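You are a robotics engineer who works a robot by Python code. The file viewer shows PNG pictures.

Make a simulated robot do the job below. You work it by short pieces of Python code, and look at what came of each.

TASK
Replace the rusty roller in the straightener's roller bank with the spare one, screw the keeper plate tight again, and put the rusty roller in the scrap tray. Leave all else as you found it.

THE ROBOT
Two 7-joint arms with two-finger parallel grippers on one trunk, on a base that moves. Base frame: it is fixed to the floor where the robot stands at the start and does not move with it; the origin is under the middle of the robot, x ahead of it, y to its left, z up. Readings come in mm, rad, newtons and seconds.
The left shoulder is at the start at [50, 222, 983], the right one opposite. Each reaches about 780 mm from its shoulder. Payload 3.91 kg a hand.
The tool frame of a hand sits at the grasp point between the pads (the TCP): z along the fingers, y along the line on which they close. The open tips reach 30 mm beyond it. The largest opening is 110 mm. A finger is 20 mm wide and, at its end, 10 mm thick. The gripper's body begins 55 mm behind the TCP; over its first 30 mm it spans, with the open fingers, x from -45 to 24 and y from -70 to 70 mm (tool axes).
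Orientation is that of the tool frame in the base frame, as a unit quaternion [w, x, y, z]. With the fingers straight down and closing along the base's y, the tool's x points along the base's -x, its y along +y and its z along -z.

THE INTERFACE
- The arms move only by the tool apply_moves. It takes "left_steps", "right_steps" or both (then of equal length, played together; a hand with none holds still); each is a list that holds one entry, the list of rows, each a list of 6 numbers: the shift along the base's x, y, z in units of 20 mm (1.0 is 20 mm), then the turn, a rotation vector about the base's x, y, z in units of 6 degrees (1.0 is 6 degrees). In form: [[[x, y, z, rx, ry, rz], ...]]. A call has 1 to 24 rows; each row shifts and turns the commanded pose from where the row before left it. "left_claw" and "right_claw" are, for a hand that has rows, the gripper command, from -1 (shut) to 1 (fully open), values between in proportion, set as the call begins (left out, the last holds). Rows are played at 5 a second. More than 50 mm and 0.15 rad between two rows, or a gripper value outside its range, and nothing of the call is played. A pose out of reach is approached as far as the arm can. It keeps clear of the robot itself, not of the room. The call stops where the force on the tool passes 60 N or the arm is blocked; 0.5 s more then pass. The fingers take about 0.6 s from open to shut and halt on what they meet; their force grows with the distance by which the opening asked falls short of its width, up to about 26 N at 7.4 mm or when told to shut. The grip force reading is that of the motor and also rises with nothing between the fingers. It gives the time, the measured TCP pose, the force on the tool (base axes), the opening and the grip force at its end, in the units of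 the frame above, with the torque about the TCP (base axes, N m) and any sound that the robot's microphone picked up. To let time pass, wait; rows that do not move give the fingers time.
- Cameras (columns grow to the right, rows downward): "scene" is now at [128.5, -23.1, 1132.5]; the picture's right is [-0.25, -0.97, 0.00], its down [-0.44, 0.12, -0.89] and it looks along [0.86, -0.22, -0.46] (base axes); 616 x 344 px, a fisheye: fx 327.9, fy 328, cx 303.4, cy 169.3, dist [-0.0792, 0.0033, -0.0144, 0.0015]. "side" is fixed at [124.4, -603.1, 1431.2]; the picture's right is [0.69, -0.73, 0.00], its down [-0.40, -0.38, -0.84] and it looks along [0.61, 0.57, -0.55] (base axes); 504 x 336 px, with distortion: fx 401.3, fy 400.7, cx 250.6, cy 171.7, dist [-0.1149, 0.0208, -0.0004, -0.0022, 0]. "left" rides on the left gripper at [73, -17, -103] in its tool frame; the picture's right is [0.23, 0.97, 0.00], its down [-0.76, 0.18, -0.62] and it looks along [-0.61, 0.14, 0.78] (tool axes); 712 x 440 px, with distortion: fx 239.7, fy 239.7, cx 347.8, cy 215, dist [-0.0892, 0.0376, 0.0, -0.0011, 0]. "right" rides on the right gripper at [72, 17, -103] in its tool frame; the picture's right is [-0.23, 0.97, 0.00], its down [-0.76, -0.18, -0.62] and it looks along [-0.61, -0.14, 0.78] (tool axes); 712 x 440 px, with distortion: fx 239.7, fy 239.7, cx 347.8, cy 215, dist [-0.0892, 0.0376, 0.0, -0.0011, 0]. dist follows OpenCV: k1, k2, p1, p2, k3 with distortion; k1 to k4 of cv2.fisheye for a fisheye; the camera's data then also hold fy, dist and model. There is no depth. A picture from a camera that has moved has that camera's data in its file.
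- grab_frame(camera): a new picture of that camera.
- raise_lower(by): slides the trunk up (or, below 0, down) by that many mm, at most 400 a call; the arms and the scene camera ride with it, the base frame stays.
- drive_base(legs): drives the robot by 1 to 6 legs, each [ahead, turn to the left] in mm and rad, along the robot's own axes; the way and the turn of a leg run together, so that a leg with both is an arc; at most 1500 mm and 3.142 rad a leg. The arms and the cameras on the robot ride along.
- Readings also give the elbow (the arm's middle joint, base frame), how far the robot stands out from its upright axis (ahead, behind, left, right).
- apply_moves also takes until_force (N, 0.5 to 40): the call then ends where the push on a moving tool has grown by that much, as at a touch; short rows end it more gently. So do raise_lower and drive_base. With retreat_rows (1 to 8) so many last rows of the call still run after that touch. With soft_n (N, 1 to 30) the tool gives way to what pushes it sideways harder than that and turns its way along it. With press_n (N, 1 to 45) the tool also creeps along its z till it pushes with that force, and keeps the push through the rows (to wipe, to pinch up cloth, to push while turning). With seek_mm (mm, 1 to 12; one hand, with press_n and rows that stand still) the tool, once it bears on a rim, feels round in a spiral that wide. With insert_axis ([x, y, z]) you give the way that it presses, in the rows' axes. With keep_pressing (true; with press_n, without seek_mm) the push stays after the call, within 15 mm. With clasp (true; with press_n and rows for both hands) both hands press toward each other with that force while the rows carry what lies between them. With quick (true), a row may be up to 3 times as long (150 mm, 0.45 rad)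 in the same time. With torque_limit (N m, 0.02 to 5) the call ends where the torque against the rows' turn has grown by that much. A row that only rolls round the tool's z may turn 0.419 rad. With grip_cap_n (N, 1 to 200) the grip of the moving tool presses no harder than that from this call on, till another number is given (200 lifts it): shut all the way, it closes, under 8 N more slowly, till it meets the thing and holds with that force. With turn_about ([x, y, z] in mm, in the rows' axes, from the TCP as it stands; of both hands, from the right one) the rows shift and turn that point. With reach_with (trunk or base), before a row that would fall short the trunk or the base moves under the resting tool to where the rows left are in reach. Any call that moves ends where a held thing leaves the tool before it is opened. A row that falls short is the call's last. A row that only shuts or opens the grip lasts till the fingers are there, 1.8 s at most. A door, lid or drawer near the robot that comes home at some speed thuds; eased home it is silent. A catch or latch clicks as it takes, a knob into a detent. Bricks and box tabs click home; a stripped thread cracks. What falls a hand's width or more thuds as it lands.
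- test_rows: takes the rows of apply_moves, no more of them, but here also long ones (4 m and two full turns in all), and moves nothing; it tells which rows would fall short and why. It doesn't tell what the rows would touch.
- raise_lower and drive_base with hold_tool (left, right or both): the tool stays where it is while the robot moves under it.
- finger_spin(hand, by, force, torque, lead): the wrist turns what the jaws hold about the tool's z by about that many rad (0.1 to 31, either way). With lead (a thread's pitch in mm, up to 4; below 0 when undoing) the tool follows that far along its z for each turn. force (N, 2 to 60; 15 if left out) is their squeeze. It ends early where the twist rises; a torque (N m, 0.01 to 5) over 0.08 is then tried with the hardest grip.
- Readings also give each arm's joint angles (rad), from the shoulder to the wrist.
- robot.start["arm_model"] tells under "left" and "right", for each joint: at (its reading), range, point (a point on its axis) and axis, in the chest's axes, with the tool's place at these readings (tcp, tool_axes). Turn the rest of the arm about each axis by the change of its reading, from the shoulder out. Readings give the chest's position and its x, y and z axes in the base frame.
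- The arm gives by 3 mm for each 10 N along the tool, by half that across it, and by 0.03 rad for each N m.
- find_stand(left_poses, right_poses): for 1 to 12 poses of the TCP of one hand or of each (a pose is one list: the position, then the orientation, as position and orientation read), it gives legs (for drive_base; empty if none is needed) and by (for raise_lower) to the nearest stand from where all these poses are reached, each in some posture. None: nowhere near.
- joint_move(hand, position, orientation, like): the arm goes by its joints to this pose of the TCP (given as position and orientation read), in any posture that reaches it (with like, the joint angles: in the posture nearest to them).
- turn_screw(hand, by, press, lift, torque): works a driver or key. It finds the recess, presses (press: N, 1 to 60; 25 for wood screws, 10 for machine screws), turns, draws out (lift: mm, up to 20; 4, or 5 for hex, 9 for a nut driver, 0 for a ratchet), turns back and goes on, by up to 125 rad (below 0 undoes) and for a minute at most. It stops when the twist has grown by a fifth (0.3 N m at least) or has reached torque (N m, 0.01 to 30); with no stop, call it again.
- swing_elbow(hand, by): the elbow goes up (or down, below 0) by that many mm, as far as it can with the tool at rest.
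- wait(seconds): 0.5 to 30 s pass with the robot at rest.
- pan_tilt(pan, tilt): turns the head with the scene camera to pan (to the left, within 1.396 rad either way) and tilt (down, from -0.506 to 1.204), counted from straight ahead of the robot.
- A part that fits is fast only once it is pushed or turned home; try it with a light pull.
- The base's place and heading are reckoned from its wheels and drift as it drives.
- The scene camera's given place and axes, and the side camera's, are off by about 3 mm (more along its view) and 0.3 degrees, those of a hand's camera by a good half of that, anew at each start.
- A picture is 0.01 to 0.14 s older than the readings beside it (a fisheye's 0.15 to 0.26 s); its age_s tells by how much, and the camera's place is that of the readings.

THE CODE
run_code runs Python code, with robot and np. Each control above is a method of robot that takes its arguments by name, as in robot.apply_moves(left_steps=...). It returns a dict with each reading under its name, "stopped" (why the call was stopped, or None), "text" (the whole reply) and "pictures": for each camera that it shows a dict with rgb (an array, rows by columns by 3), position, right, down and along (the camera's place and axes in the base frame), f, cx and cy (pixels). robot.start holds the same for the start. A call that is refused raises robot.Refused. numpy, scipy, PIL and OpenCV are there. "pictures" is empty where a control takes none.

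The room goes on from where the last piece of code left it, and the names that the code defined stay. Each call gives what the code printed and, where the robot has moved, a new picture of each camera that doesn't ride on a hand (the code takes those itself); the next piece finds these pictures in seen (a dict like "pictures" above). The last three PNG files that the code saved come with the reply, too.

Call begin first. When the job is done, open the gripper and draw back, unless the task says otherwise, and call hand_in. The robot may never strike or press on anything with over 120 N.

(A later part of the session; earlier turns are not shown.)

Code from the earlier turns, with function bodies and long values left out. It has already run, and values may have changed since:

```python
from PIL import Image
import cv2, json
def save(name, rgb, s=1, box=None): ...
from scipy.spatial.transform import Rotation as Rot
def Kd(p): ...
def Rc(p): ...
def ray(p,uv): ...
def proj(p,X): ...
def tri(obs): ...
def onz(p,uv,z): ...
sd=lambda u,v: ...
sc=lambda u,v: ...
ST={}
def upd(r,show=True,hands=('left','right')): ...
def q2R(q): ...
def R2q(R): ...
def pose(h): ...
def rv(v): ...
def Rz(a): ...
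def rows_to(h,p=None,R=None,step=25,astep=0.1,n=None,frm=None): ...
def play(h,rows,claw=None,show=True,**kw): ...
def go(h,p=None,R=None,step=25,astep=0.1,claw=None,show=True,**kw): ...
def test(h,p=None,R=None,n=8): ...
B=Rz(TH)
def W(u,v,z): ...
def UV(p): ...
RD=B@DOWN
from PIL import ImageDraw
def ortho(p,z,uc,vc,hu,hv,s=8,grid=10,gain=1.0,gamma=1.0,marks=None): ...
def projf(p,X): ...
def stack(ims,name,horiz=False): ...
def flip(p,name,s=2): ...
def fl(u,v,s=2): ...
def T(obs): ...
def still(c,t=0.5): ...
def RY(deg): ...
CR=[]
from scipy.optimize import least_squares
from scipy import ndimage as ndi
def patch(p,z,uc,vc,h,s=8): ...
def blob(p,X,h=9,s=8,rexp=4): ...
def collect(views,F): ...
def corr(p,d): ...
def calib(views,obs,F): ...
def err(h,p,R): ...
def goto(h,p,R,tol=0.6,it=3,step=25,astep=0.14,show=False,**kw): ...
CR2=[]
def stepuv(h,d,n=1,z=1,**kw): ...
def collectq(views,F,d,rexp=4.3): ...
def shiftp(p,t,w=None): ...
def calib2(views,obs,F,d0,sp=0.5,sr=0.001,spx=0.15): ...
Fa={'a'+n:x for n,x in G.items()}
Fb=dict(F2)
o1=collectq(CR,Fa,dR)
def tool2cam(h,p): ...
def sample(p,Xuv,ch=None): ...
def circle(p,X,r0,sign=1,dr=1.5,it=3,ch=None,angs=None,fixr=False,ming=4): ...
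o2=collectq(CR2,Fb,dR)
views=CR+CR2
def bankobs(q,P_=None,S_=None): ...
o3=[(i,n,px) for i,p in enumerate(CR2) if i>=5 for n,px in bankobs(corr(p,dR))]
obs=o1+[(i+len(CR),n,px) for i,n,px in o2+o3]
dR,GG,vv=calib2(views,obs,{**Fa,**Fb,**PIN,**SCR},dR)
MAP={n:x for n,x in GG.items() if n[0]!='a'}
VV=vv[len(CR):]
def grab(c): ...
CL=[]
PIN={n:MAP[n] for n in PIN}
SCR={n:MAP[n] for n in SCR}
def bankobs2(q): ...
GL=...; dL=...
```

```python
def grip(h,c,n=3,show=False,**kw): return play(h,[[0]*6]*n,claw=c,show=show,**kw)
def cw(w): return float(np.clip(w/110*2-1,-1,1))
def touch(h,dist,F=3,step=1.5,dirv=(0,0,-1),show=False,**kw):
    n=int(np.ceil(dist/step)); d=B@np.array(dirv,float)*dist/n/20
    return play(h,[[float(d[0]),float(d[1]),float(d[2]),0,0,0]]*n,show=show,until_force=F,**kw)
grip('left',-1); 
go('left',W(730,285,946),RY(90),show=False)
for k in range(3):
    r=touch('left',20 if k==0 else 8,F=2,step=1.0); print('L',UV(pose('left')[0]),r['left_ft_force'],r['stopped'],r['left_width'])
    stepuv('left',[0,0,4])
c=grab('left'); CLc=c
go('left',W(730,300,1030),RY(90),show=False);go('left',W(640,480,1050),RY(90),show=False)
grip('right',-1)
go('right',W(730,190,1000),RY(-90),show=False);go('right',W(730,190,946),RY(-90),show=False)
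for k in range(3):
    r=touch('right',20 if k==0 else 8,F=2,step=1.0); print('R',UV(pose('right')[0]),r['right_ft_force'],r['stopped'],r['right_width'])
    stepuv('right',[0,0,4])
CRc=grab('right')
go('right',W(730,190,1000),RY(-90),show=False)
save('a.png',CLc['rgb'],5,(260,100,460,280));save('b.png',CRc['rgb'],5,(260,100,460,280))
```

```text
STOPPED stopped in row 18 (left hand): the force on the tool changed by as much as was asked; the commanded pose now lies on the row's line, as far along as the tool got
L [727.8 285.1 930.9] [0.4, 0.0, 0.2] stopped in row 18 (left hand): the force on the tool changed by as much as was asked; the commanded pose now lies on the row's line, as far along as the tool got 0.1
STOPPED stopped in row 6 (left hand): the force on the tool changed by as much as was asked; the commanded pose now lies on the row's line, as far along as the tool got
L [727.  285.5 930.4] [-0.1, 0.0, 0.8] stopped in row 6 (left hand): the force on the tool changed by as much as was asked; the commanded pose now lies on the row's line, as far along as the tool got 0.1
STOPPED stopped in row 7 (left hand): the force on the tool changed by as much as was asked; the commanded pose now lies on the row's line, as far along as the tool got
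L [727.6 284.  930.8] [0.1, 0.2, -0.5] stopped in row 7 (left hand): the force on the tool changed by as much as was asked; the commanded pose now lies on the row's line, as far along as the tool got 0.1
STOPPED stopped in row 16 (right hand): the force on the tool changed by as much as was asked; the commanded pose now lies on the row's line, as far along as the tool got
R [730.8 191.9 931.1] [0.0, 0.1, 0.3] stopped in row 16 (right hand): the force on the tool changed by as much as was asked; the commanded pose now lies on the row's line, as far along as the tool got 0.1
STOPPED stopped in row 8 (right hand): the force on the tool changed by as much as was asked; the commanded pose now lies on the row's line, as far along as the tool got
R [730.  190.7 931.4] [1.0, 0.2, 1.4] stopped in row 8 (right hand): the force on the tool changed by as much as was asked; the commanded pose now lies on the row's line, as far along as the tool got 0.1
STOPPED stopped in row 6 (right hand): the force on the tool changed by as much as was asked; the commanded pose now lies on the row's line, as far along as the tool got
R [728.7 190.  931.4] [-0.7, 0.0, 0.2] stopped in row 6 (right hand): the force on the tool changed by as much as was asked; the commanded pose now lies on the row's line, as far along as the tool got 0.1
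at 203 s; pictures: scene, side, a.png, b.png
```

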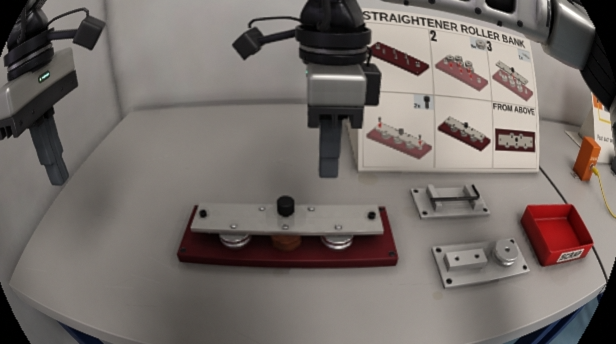

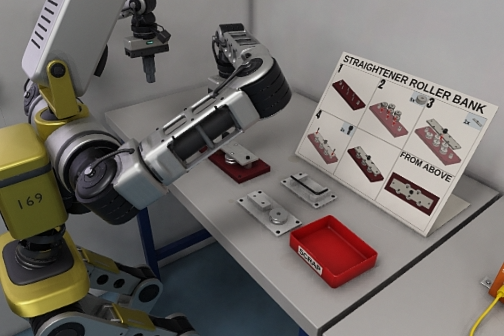

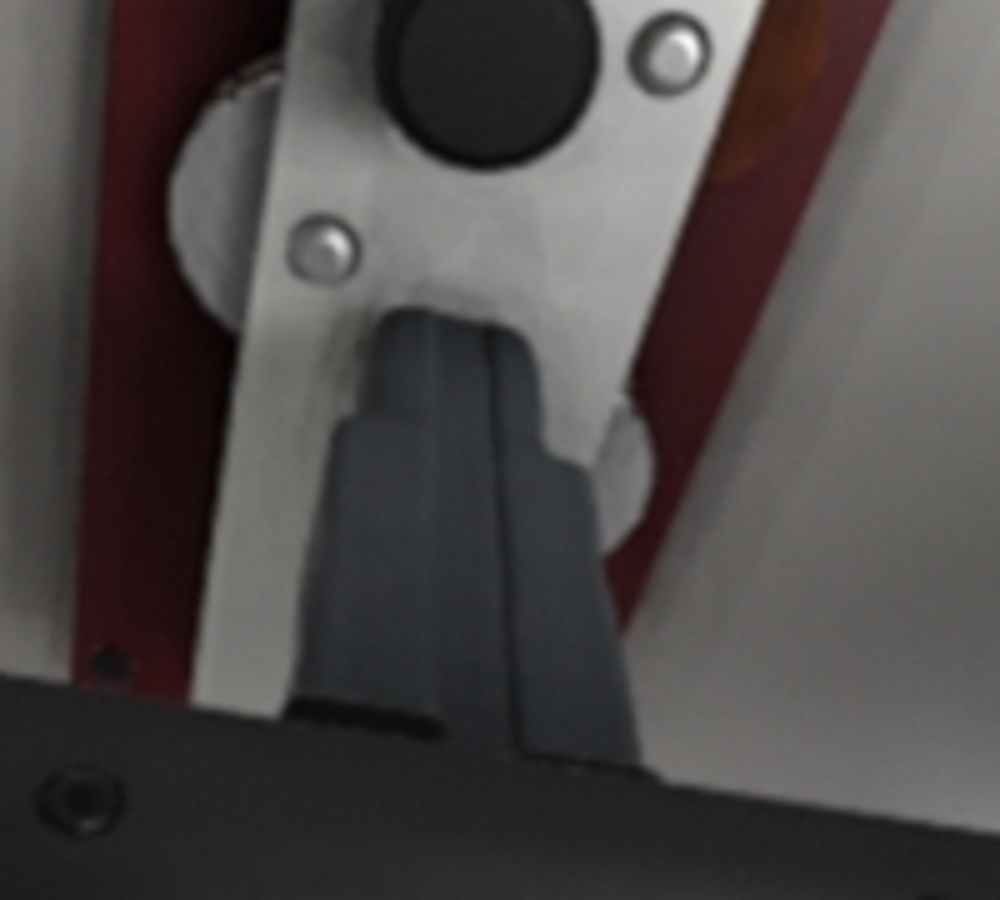

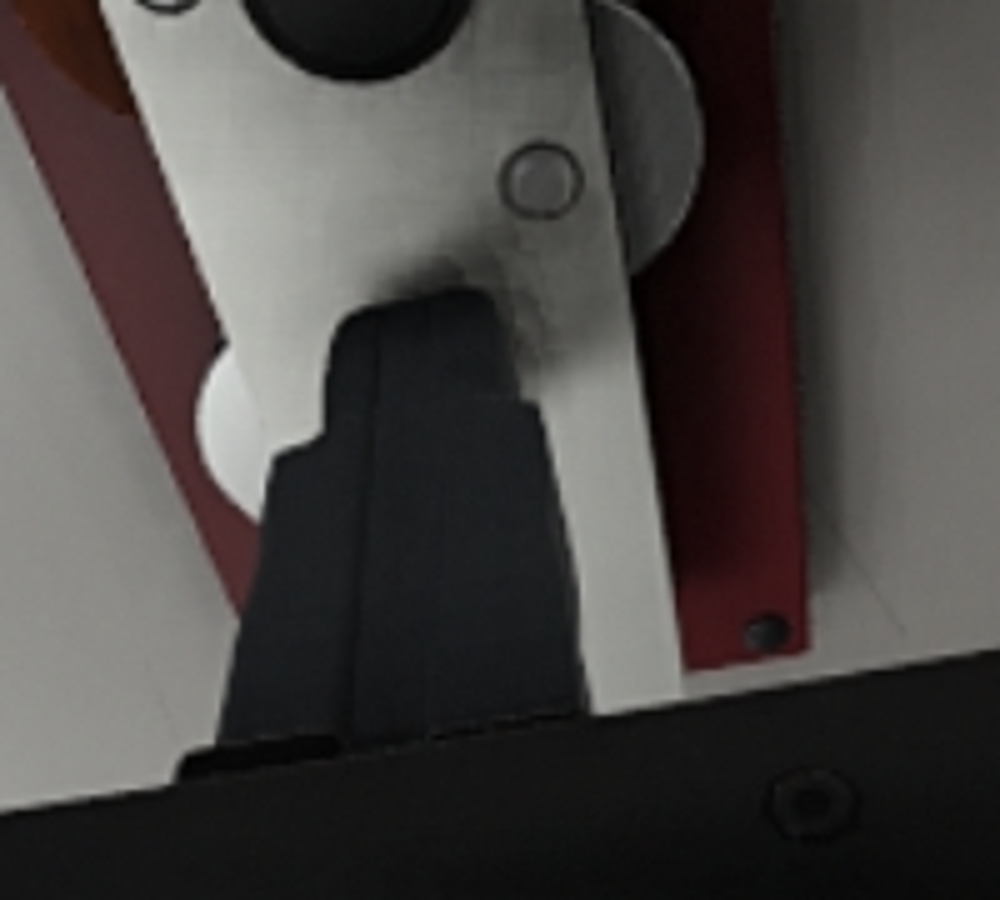

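```python
tz=np.array([0,-0.623,0.782])
dR[:3]+=1.1*tz; dL[:3]+=-2.5*tz
for n in MAP: MAP[n]=MAP[n]-[0,0,1.1]
VV=[shiftp(p,np.array([0,0,-1.1])) for p in VV]
PIN={n:MAP[n] for n in PIN}; SCR={n:MAP[n] for n in SCR}; BOLT={n:MAP[n] for n in MAP if n[0] in 'hk'}
DC={'left':dL,'right':dR}
SAMP={'left':[(p['tR'].T@(p['position']-p['tp']),p['tR'].T@Rc(p)) for p in CL],'right':[]}
def nominal(h):
    t=np.mean([s[0] for s in SAMP[h]],0); R=Rot.from_matrix(np.array([s[1] for s in SAMP[h]])).mean().as_matrix()
    g=np.array([73,-17,-103.] if h=='left' else [72,17,-103.])
    return np.clip(t,g-.5,g+.5),R
def camtool(h):
    t,R=nominal(h); d=DC[h]; return t+R@d[:3],R@rv(d[3:])
def toolview(h,p):
    t,R=camtool(h); q=dict(p); q['position']=t; q['right'],q['down'],q['along']=R.T; return q
USE=dict(bolt=True,pin=True,scr=['sL','sR'],extra=[])
def detect(q):
    out=[]
    if USE['bolt']:
        for n,X in BOLT.items():
            b=blob(q,X,rexp=4.3)
            if b and abs(b[1][2]-4.3)<0.25 and np.hypot(b[1][0]-X[0],b[1][1]-X[1])<4: out.append((n,X,b[0]))
    for n,px in bankobs(q,PIN if USE['pin'] else {}, {n:SCR[n] for n in USE['scr']}):
        out.append((n,MAP[n],px))
    for f in USE['extra']: out+=f(q)
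    return out
def loc(h,show=True,wait=True):
    p=still(h) if wait else grab(h)
    SAMP[h].append((p['tR'].T@(p['position']-p['tp']),p['tR'].T@Rc(p)))
    q=corr(p,DC[h]); ob=detect(q)
    if len(ob)>=1:
        X=np.array([W(*o[1]) for o in ob]);PX=np.array([o[2] for o in ob])
        f=lambda x:np.r_[(projf(shiftp(q,x[:3],x[3:]),X)-PX).ravel()/0.2,x[:3]/0.8,x[3:]/0.001]
        s=least_squares(f,np.zeros(6),loss='cauchy',f_scale=2,x_scale='jac'); q=shiftp(q,s.x[:3],s.x[3:])
        info=(len(ob),UV(s.x[:3]),round(float(np.median(np.abs(s.fun[:-6]))*.2),2))
    else: info=None
    t,R=camtool(h); Rt=Rc(q)@R.T; q['TR']=Rt; q['TP']=q['position']-Rt@t
    if show: print(h,'true',UV(q['TP']),'read',UV(p['tp']),'zaxis',(B.T@Rt[:,2]).round(3),'xaxis',(B.T@Rt[:,0]).round(3),info)
    return q
def servo(h,p,R,tol=0.65,it=4,show=True):
    for i in range(it+1):
        q=loc(h,show=False); e=np.array(p)-q['TP']; w=Rot.from_matrix(R@q['TR'].T).as_rotvec()
        if (np.abs(UV(e)).max()<tol and np.abs(w).max()<0.006) or i==it: break
        if np.abs(w).max()<0.004: w=w*0
        play(h,rows_to(h,q['TP']+e,rv(w)@q['TR'],frm=(q['TP'],q['TR']))+[[0]*6],show=False)
    if show: print(h,'servo',UV(q['TP']),'err',UV(e),(B.T@w).round(3),'n',i)
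    return q
grip('right',cw(22))
for (u,v,z,yw) in [(730,100,1000,-90),(760,0,990,-90),(740,-30,970,-90),(770,-20,960,-90),(790,-20,950,-90),(780,-10,945,-90)]:
    go('right',W(u,v,z),RY(yw),show=False); q=loc('right')
print(nominal('right'))
RK=RY(-90+0.4)
q=servo('right',W(785.7,-5,935),RK)
save('a.png',q['rgb'],2)
ortho(q,882.5,795,-15,35,65,10).save('b.png')
```

```text
right true [ 730.5  101.9 1000.5] read [731.1 101.5 999.9] zaxis [ 0.003  0.    -1.   ] xaxis [0.003 1.    0.   ] (5, array([0.2, 0.5, 0.6]), 0.06)
right true [759.2  -0.9 988.7] read [760.1  -1.1 988.5] zaxis [ 0.     0.003 -1.   ] xaxis [-0.006  1.     0.003] (5, array([ 0.6, -0.3, -0.4]), 0.07)
right true [740.2 -29.8 969.7] read [740.6 -29.4 970.1] zaxis [ 0.002  0.001 -1.   ] xaxis [0.002 1.    0.001] (4, array([ 1. , -0.1, -0.3]), 0.07)
right true [769.6 -20.2 959.8] read [769.2 -20.2 960.1] zaxis [-0.001  0.    -1.   ] xaxis [0.001 1.    0.   ] (5, array([-0.1,  0.4, -1. ]), 0.06)
right true [789.1 -20.2 949.9] read [790.3 -20.5 950.9] zaxis [-0.001  0.001 -1.   ] xaxis [0.001 1.    0.001] (5, array([-0.7,  0.1, -0.1]), 0.07)
right true [779.6 -10.1 942.9] read [780.5  -9.6 942.8] zaxis [ 0.     0.001 -1.   ] xaxis [0.001 1.    0.001] (5, array([-0.1, -0.2, -0.1]), 0.02)
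(array([  72.07826109,   16.5       , -103.5       ]), array([[-0.22803101, -0.76221035, -0.60583598],
       [ 0.97365345, -0.17908847, -0.14116048],
       [-0.00090426, -0.62206326,  0.78296647]]))
right servo [785.1  -4.8 935.5] err [ 0.6 -0.2 -0.5] [-0.001 -0.     0.   ] n 3
at 217 s; pictures: scene, side, a.png, b.png
```

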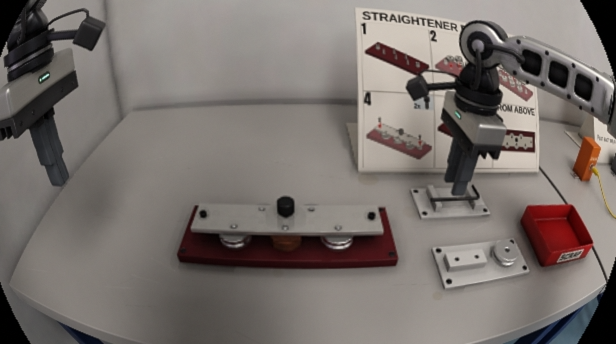

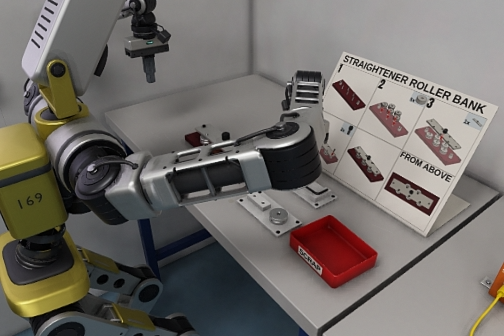

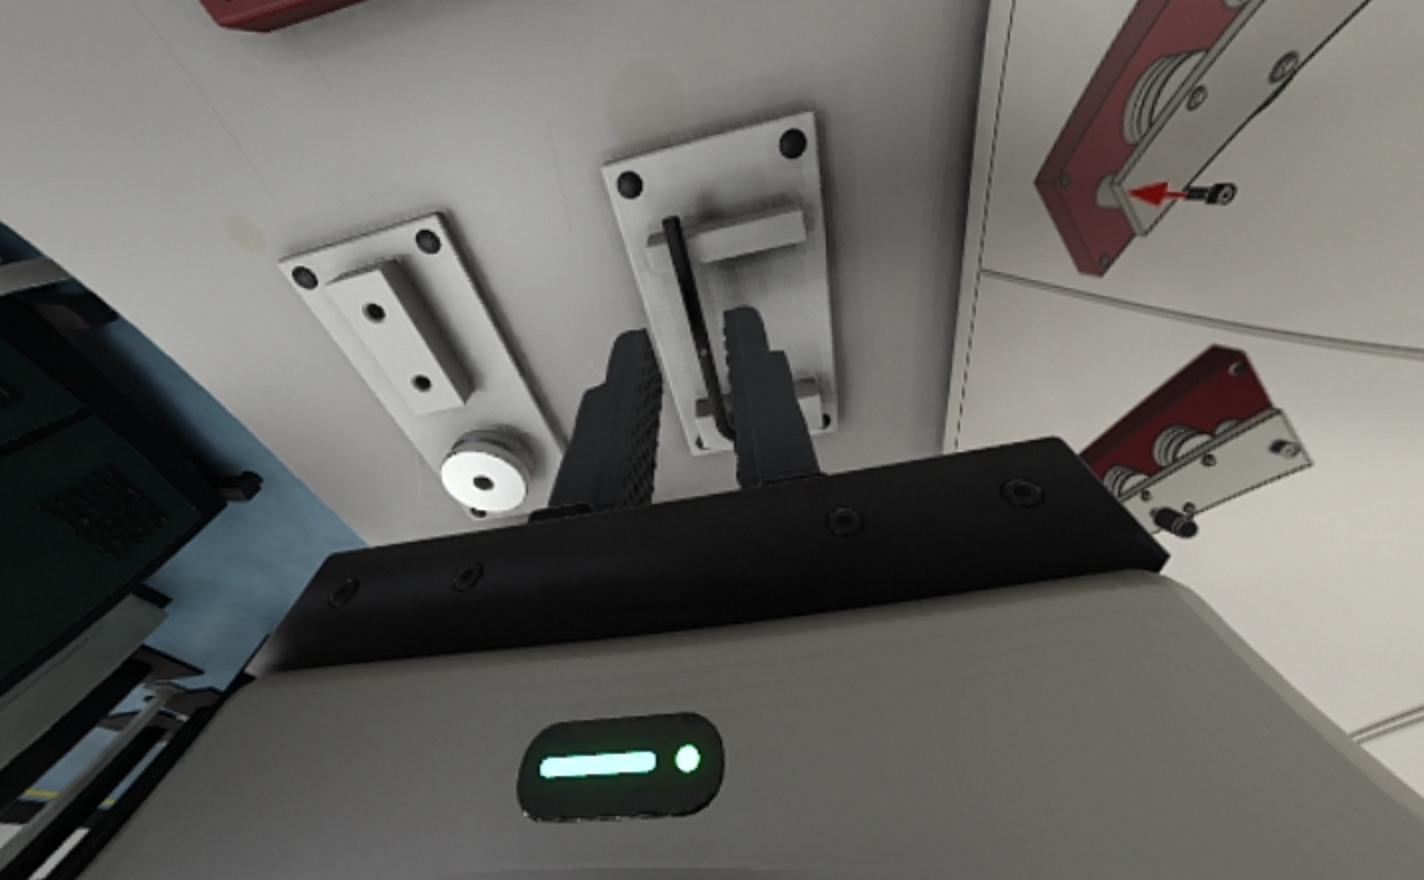

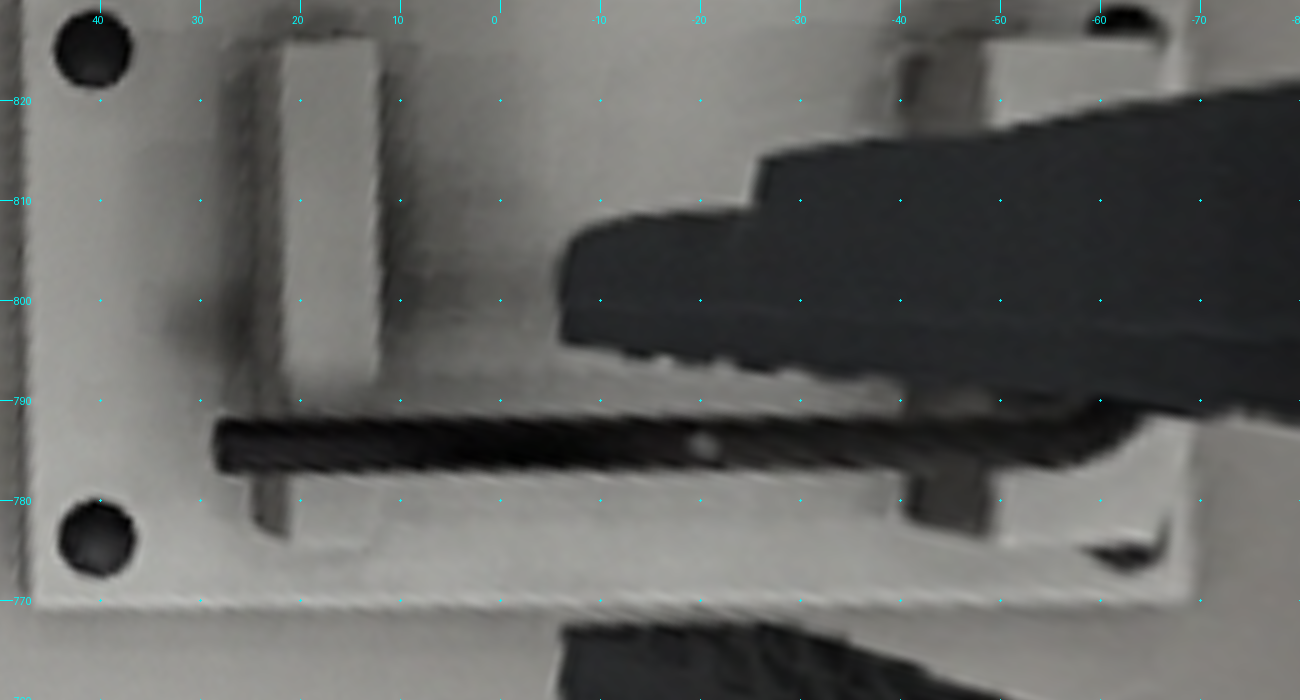

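```python
print(ST['right_width'])
im1=ortho(q,q['TP'][2]-30,785,0,25,25,14,grid=5,gain=1.5,gamma=0.7)
r=go('right',W(785.7,-5,905),RK,step=3,until_force=4,show=False)
q=servo('right',W(785.7,-5,905),RK)
im2=ortho(q,882.5,785,0,25,35,14,grid=5,gain=1.5,gamma=0.7)
stack([im1,im2],'a.png',True); print(ST['right_ft_force'])
```

```text
21.9
right servo [786.   -5.  904.5] err [-0.3 -0.   0.5] [-0. -0. -0.] n 1
[-0.4, -0.2, -1.0]
at 221 s; pictures: scene, side, a.png
```

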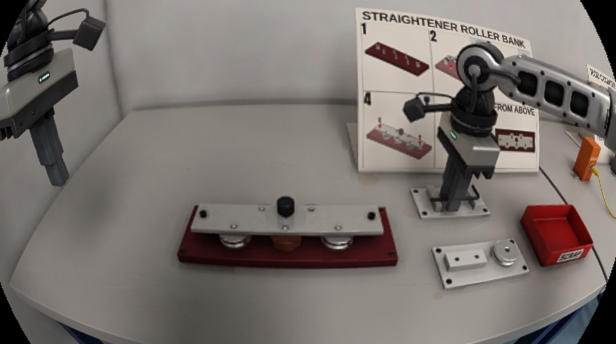

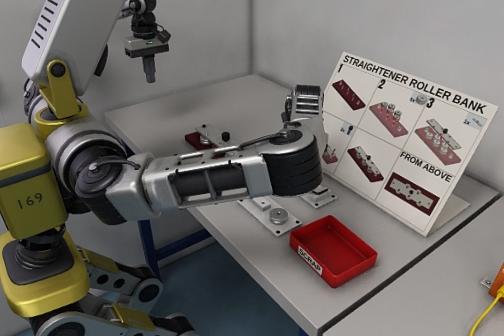

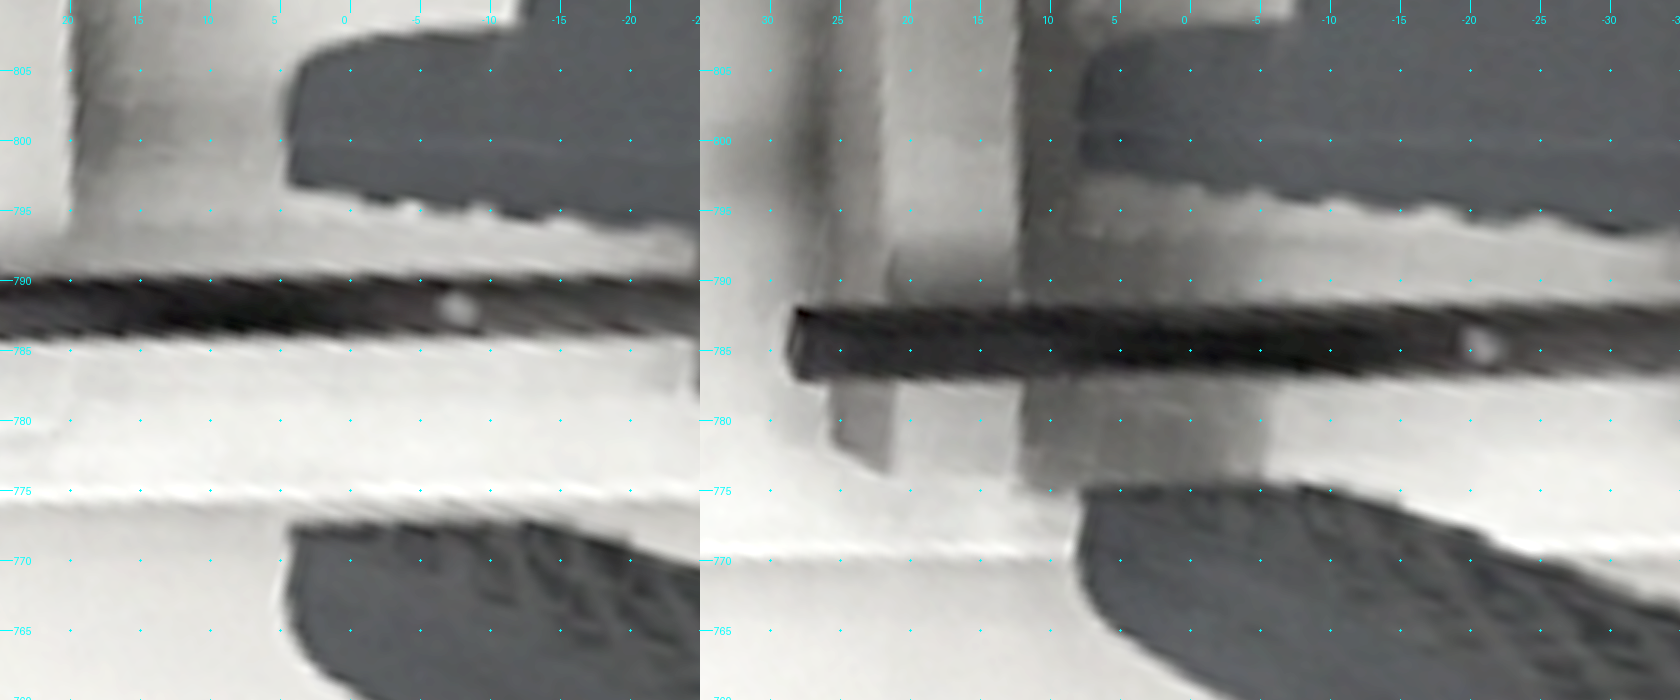

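```python
grip('right',cw(10),3)
r=grip('right',-1,5,show=True)
q=loc('right'); KEYPICK=(q['TP'].copy(),q['TR'].copy()); Kq0=q
im1=ortho(q,882.5,795,-15,35,60,8,grid=10,gain=1.5,gamma=0.7)
stepuv('right',[0,0,8],n=4); stepuv('right',[0,0,42],n=4); print(ST['right_width'],ST['right_ft_force'])
q=loc('right'); Kq1=q
im2=ortho(q,q['TP'][2]-22,795,-15,35,60,8,grid=10,gain=1.5,gamma=0.7)
stack([im1,im2],'a.png'); save('b.png',q['rgb'],2)
```

```text
r p [772.8, -147.1, 905.5] q [0.0, 0.766, 0.643, 0.002] F [0.1, 0.4, 0.3] T [0.02, -0.01, 0.0] w 4.7 g 26.0
   {'time_s': 223.1, "right joints allow a turn about the tool's z of": [3.84, -2.269]}
right true [786.   -5.  904.4] read [786.7  -5.6 905.5] zaxis [-0.     0.001 -1.   ] xaxis [-0.007  1.     0.001] (3, array([ 0.8,  0.9, -1.2]), 0.04)
4.7 [0.0, 0.0, -0.6]
right true [784.8  -4.3 954.7] read [784.2  -3.  954.7] zaxis [ 0.     0.002 -1.   ] xaxis [-0.007  1.     0.002] (6, array([ 0.6, -1.7, -1.2]), 0.05)
at 227 s; pictures: scene, side, a.png, b.png
```

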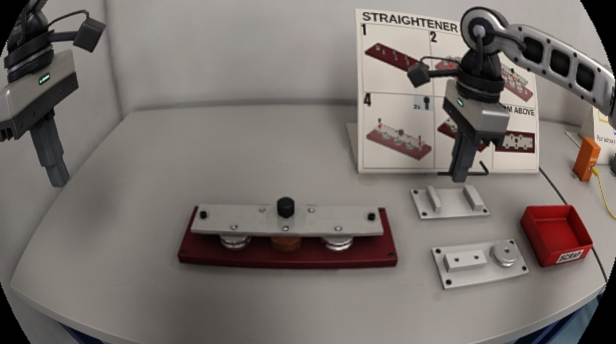

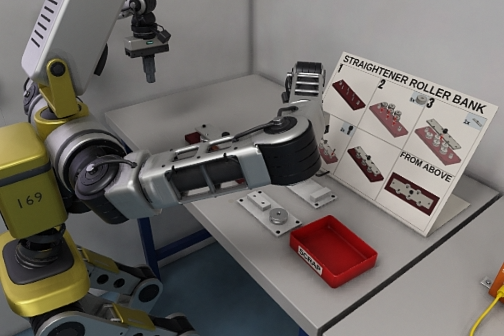

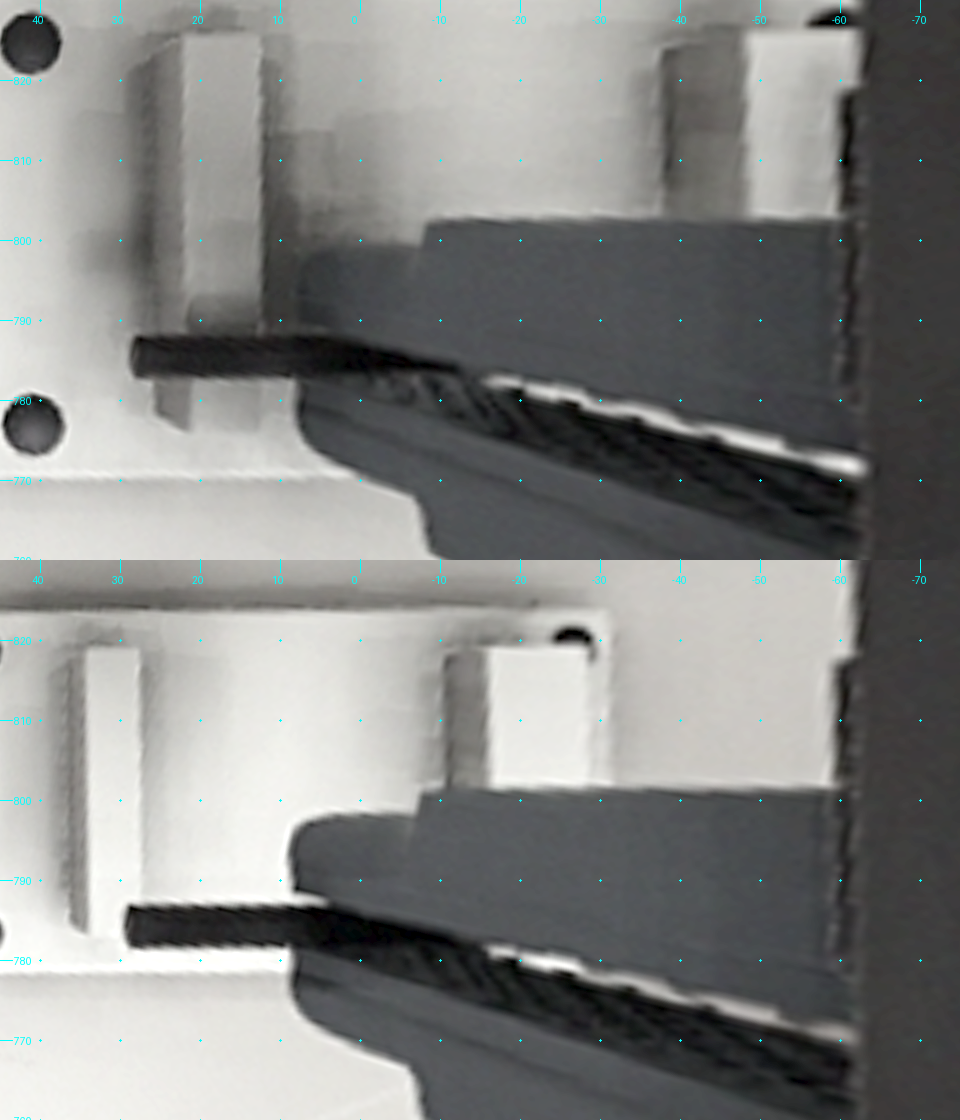

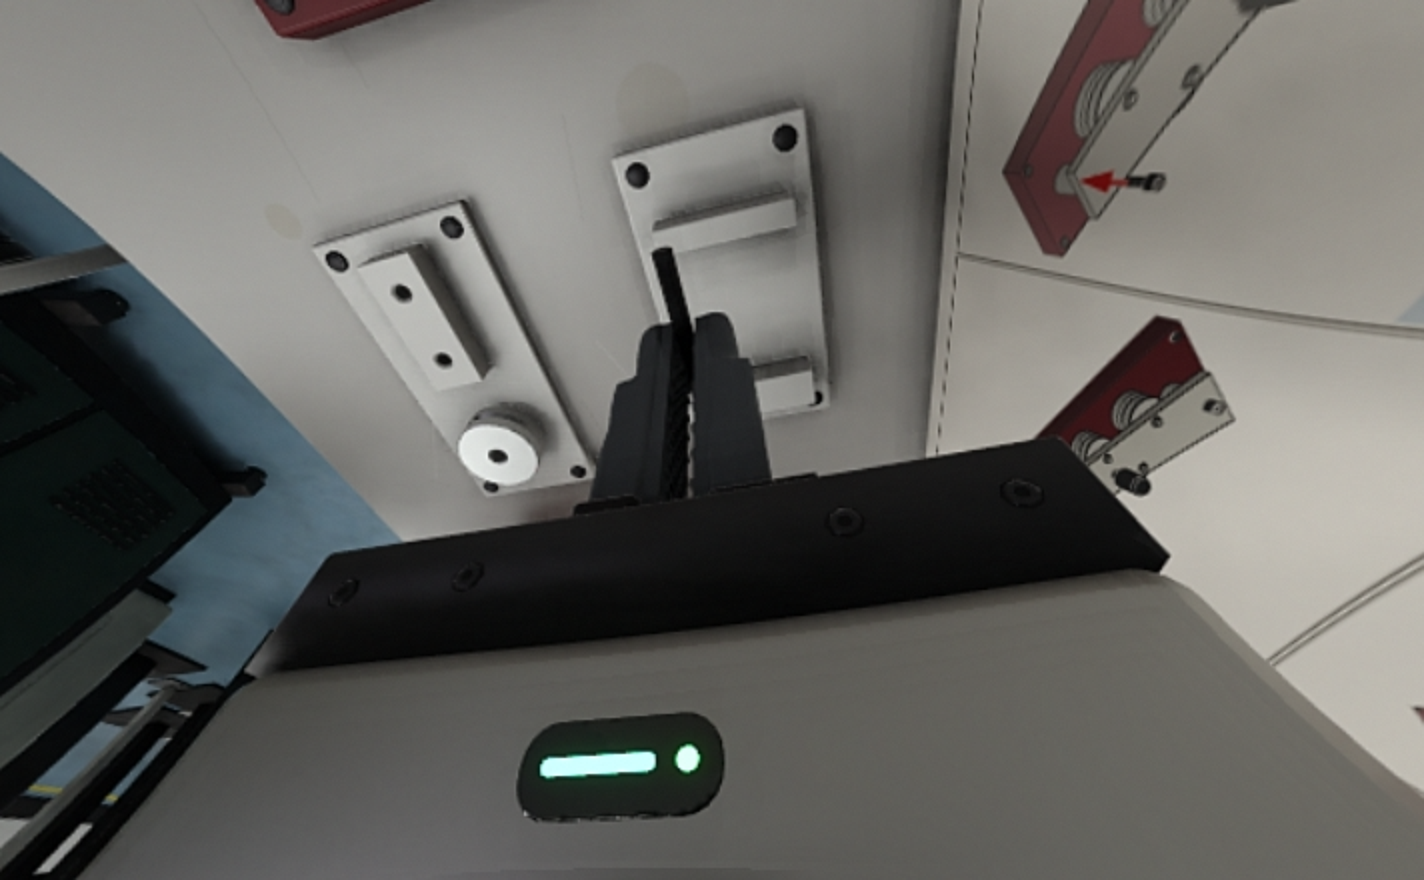

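```python
go('right',W(690,0,1020),RY(-90),show=False); print(ST['right_joint angles'],UV(ST['right_elbow']),ST['right_width'])
def RH(yaw): return Rz(np.radians(yaw))@B@np.array([[0,0,-1],[-1,0,0],[0,1,0]],float).T
def path(h,wps,step=25,astep=0.14):
    rows=[];cur=pose(h)
    for p,R in wps:
        rows+=rows_to(h,p,R,step,astep,frm=cur);cur=(np.array(p),R)
    return rows
def tpath(h,wps):
    rows=[];cur=pose(h);n=24//len(wps)
    for p,R in wps:
        rows+=rows_to(h,p,R,n=n,frm=cur);cur=(np.array(p),R)
    print(robot.test_rows(**{h+'_steps':[rows]})['text'])
for yaw in (0,-20,-40):
    print(yaw); tpath('right',[(W(680,40,1030),RY(-180)),(W(680,80,1030),RY(-240+yaw/2)),(W(680,210,1030),RH(yaw))])
    tpath('left',[(W(680,350,1150),RY(yaw))])
```

```text
[2.222, 0.916, -1.801, 1.902, -1.108, 1.719, -0.585] [ 522.4 -228.4 1159.7] 4.7
0
every row is in reach
every row is in reach
-20
every row is in reach
every row is in reach
-40
right hand would fall short: row 22, 23, 24 (row 22: joint 3, 7 at its end (1 is at the shoulder); short by 12.0 mm and 0.157 rad; the last pose is in reach with the trunk moved by 50.0 mm; with reach_with the robot looks for a place from which the rows are in reach)
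every row is in reach
at 228 s; pictures: scene, side
```

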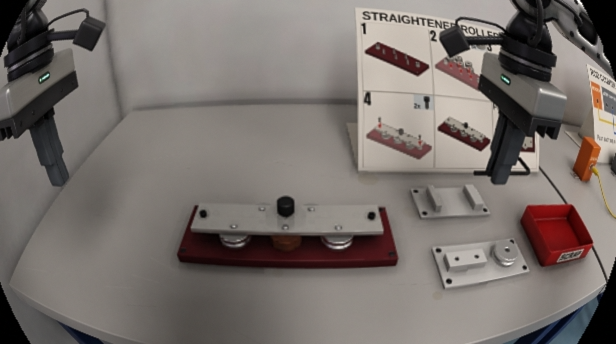

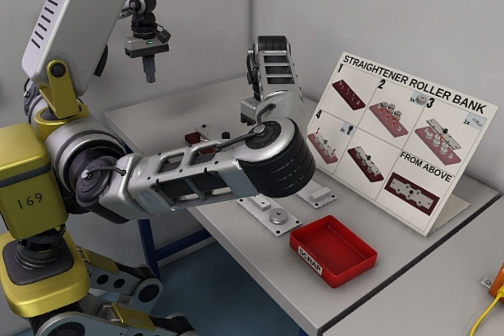

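```python
def rep(h): print(h,UV(pose(h)[0]),'elbow',UV(ST[h+'_elbow']),ST[h+'_joint angles'],'w',ST[h+'_width'],'F',ST[h+'_ft_force'],'chest',UV(ST['chest position']))
go('right',W(680,40,1030),RY(-180),astep=0.14,show=False);rep('right')
go('right',W(680,80,1030),RY(-240),astep=0.14,show=False);rep('right')
p0,R0=pose('right'); Rm=rv(Rot.from_matrix(RH(0)@R0.T).as_rotvec()*0.5)@R0
go('right',W(680,145,1030),Rm,astep=0.12,show=False);rep('right')
go('right',W(680,210,1030),RH(0),astep=0.12,show=False);rep('right')
```

```text
right [ 681.7   40.9 1030.2] elbow [ 520.7 -198.5 1203.4] [2.395, 0.763, -1.983, 1.897, -0.967, 1.588, 1.033] w 4.7 F [0.5, 0.4, -0.5] chest [ 302.   212.8 1043.3]
right [ 678.7   80.3 1029. ] elbow [ 518.  -160.4 1244.5] [2.51, 0.6, -2.122, 1.881, -0.848, 1.443, 2.084] w 4.7 F [-0.6, 0.0, -0.5] chest [ 301.9  212.9 1043.3]
right [ 680.2  142.9 1029.9] elbow [ 523.8 -221.3 1165.6] [2.257, 0.874, -2.0, 1.944, -0.527, 0.972, 2.049] w 4.7 F [-0.5, 0.4, 0.5] chest [ 304.1  213.3 1042.6]
right [ 678.8  210.9 1030.1] elbow [ 547.6 -235.5 1030.8] [1.518, 0.953, -1.555, 2.101, -0.016, 0.412, 1.546] w 4.7 F [-1.0, -0.1, -0.4] chest [ 303.9  213.5 1042.6]
at 236 s; pictures: scene, side
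```

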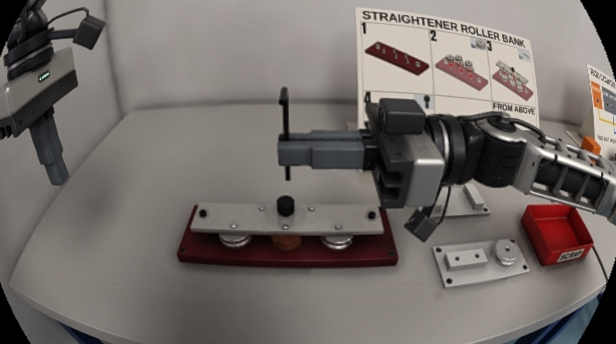

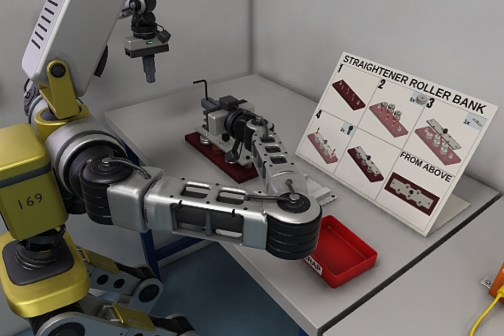

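```python
USE.update(bolt=False)
grip('left',cw(30))
go('left',W(660,420,1160),RY(0),astep=0.14,show=False);rep('left')
HV=[]
for (u,v,z) in [(680,320,1120),(720,290,1130),(700,232,1150),(680,232,1135)]:
    go('left',W(u,v,z),RY(0),show=False); HV.append(loc('left'))
rep('left');rep('right')
flip(HV[0],'a.png');flip(HV[1],'b.png');flip(HV[3],'c.png')
```

```text
left [ 661.9  418.6 1158.1] elbow [ 487.9  617.9 1235.1] [2.52, 0.71, -1.822, 1.595, -0.841, 1.936, -2.232] w 29.9 F [0.5, -0.6, -0.1] chest [ 302.9  212.4 1042.5]
left true [ 678.9  321.6 1122.2] read [ 677.8  322.1 1123.5] zaxis [-0.001 -0.004 -1.   ] xaxis [-1.    -0.003  0.001] (3, array([-0.8,  0.1,  0.4]), 0.13)
left true [ 719.   289.6 1128. ] read [ 719.2  288.  1128.1] zaxis [-0.001 -0.003 -1.   ] xaxis [-1.    -0.004  0.001] (2, array([-1.3,  1.3,  0. ]), 0.15)
left true [ 700.   234.6 1149.3] read [ 701.7  233.6 1149.6] zaxis [ 0.001 -0.004 -1.   ] xaxis [-1.    -0.003 -0.001] (2, array([-1.9,  0.6, -0.2]), 0.06)
left true [ 679.2  232.7 1136.5] read [ 679.5  231.7 1136.3] zaxis [-0.002  0.004 -1.   ] xaxis [-1.    -0.003  0.002] (1, array([-2.1,  2.2, -0.1]), 0.07)
left [ 679.5  231.7 1136.3] elbow [ 549.   477.8 1262.1] [2.416, 0.194, -1.766, 1.346, -0.763, 1.754, -2.016] w 29.9 F [0.6, -0.2, -0.5] chest [ 302.2  213.4 1042.9]
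right [ 678.8  210.7 1029.9] elbow [ 548.1 -233.5 1035.4] [1.524, 0.955, -1.557, 2.101, -0.019, 0.414, 1.55] w 4.7 F [0.3, -0.2, -0.2] chest [ 302.2  213.4 1042.9]
at 246 s; pictures: scene, side, a.png, b.png, c.png
```

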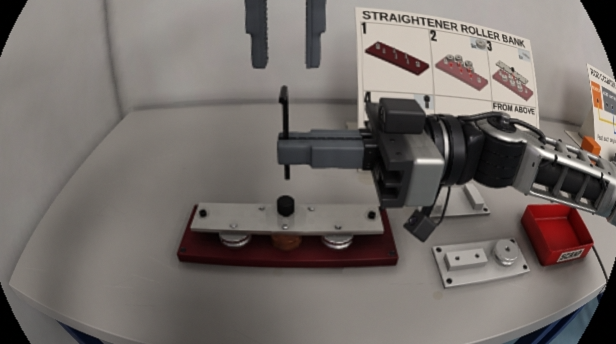

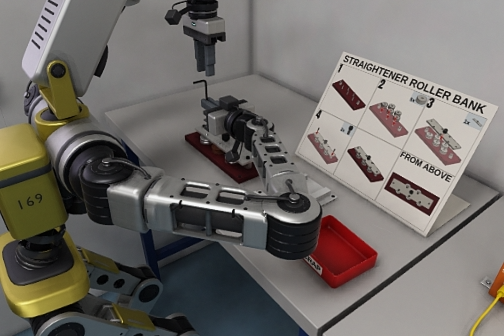

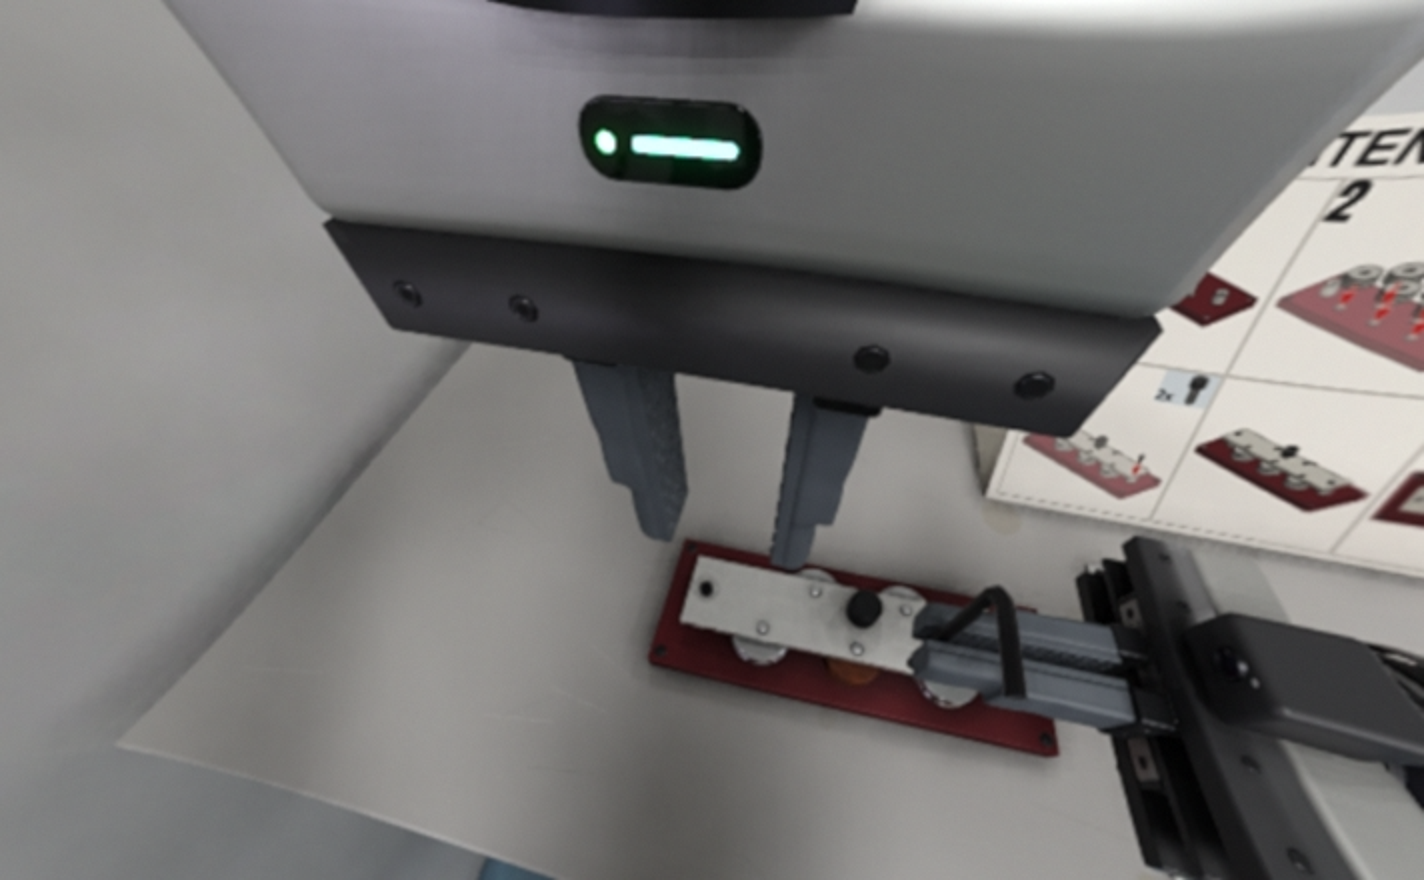

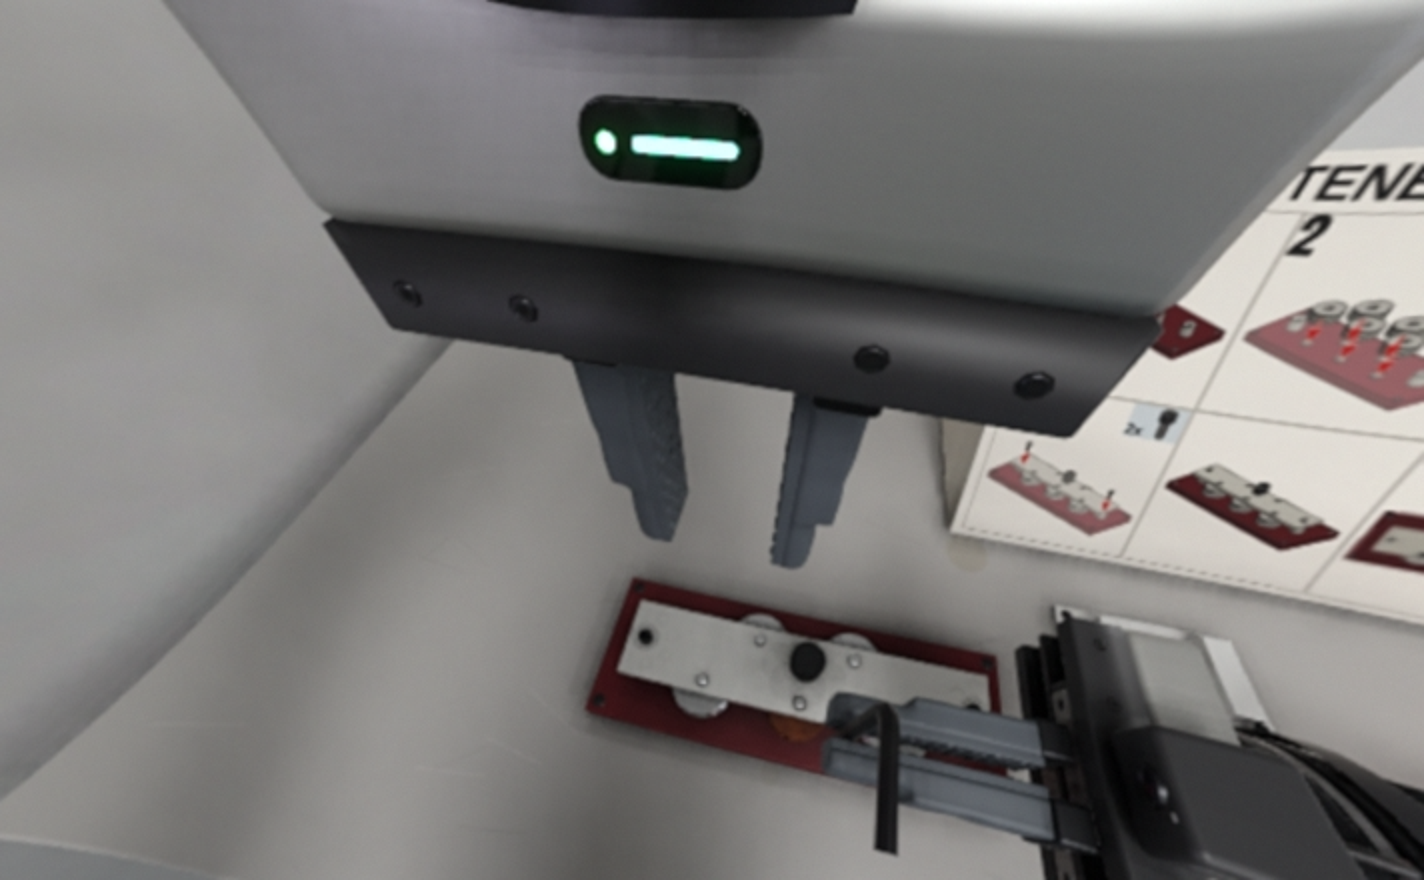

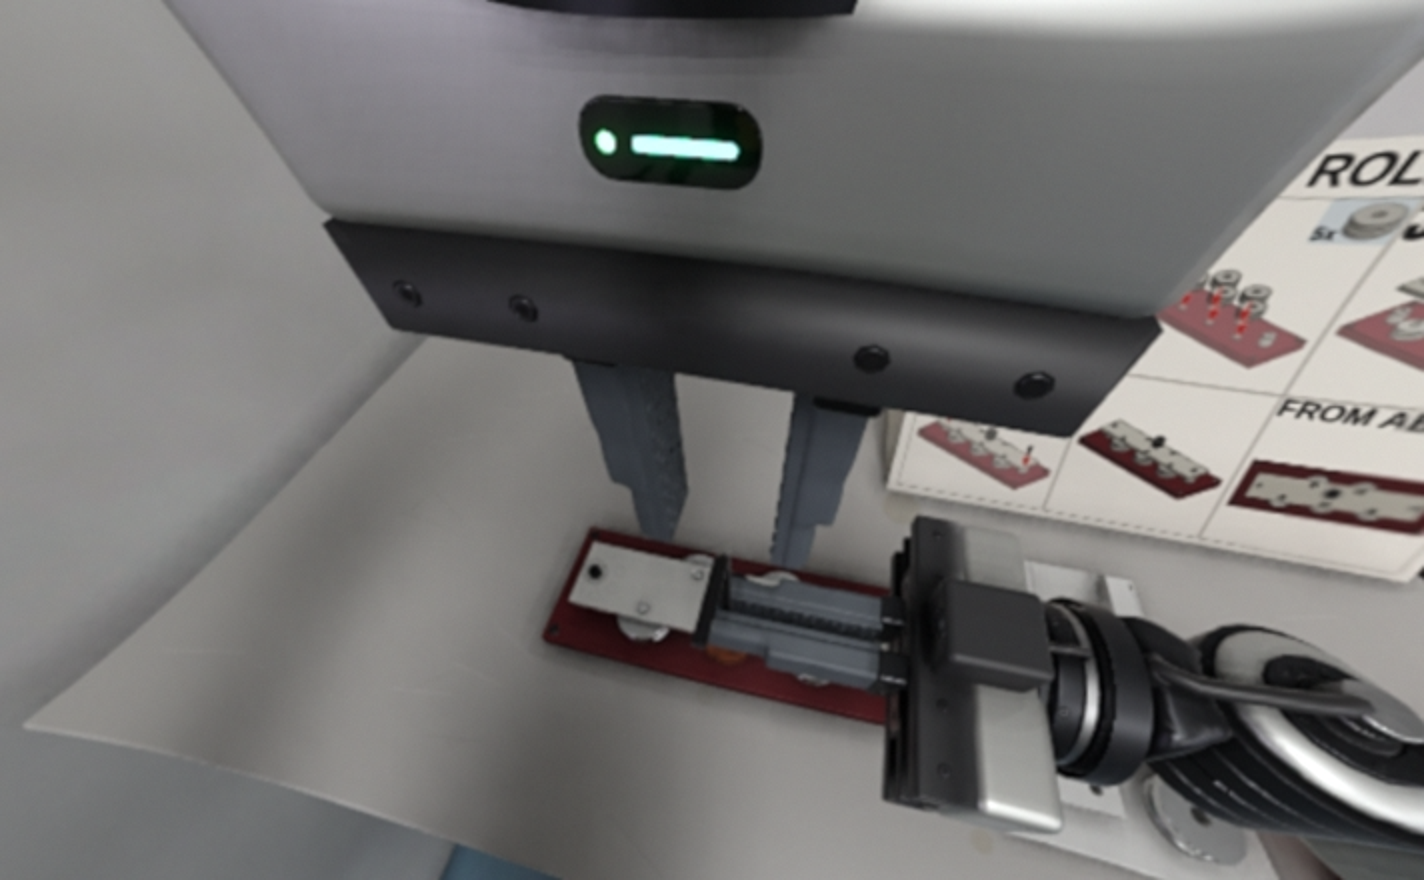

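```python
def keypts():
    pts=[(33.3,0),( -50.5,0)]+[(-50.5-7.7*np.sin(a),7.7-7.7*np.cos(a)) for a in np.linspace(0,np.pi/2,6)[1:]]+[(-58.2,33.5)]
    return np.array([(x,y,22.) for x,y in pts])
def overlay(p,lines,cen,h=45,s=8,gain=1.4,gamma=0.7):
    c=projf(p,cen)[0]; x0,y0=int(c[0]-h),int(c[1]-h)
    im=Image.fromarray((np.clip(p['rgb']/255.*gain,0,1)**gamma*255).astype(np.uint8)).crop((x0,y0,x0+2*h,y0+2*h)).resize((2*h*s,2*h*s),Image.BICUBIC)
    d=ImageDraw.Draw(im)
    for L in lines:
        px=(projf(p,L)-[x0,y0]+.5)*s
        if len(px)>1: d.line([tuple(a) for a in px],fill=(255,0,0))
        for a in (px[0],px[-1]): d.ellipse([a[0]-3,a[1]-3,a[0]+3,a[1]+3],outline=(255,255,0))
    return im
pr,Rr=pose('right'); KW=keypts()@Rr.T+pr
print([UV(k) for k in KW[[0,1,-1]]])
stack([overlay(HV[i],[KW],KW[4],h=40,s=6) for i in (0,1,3)],'a.png',True)
```

```text
[array([678.8, 232.7, 996.6]), array([ 678.4,  232.7, 1080.4]), array([ 644.9,  232.5, 1088. ])]
at 246 s; pictures: a.png
```

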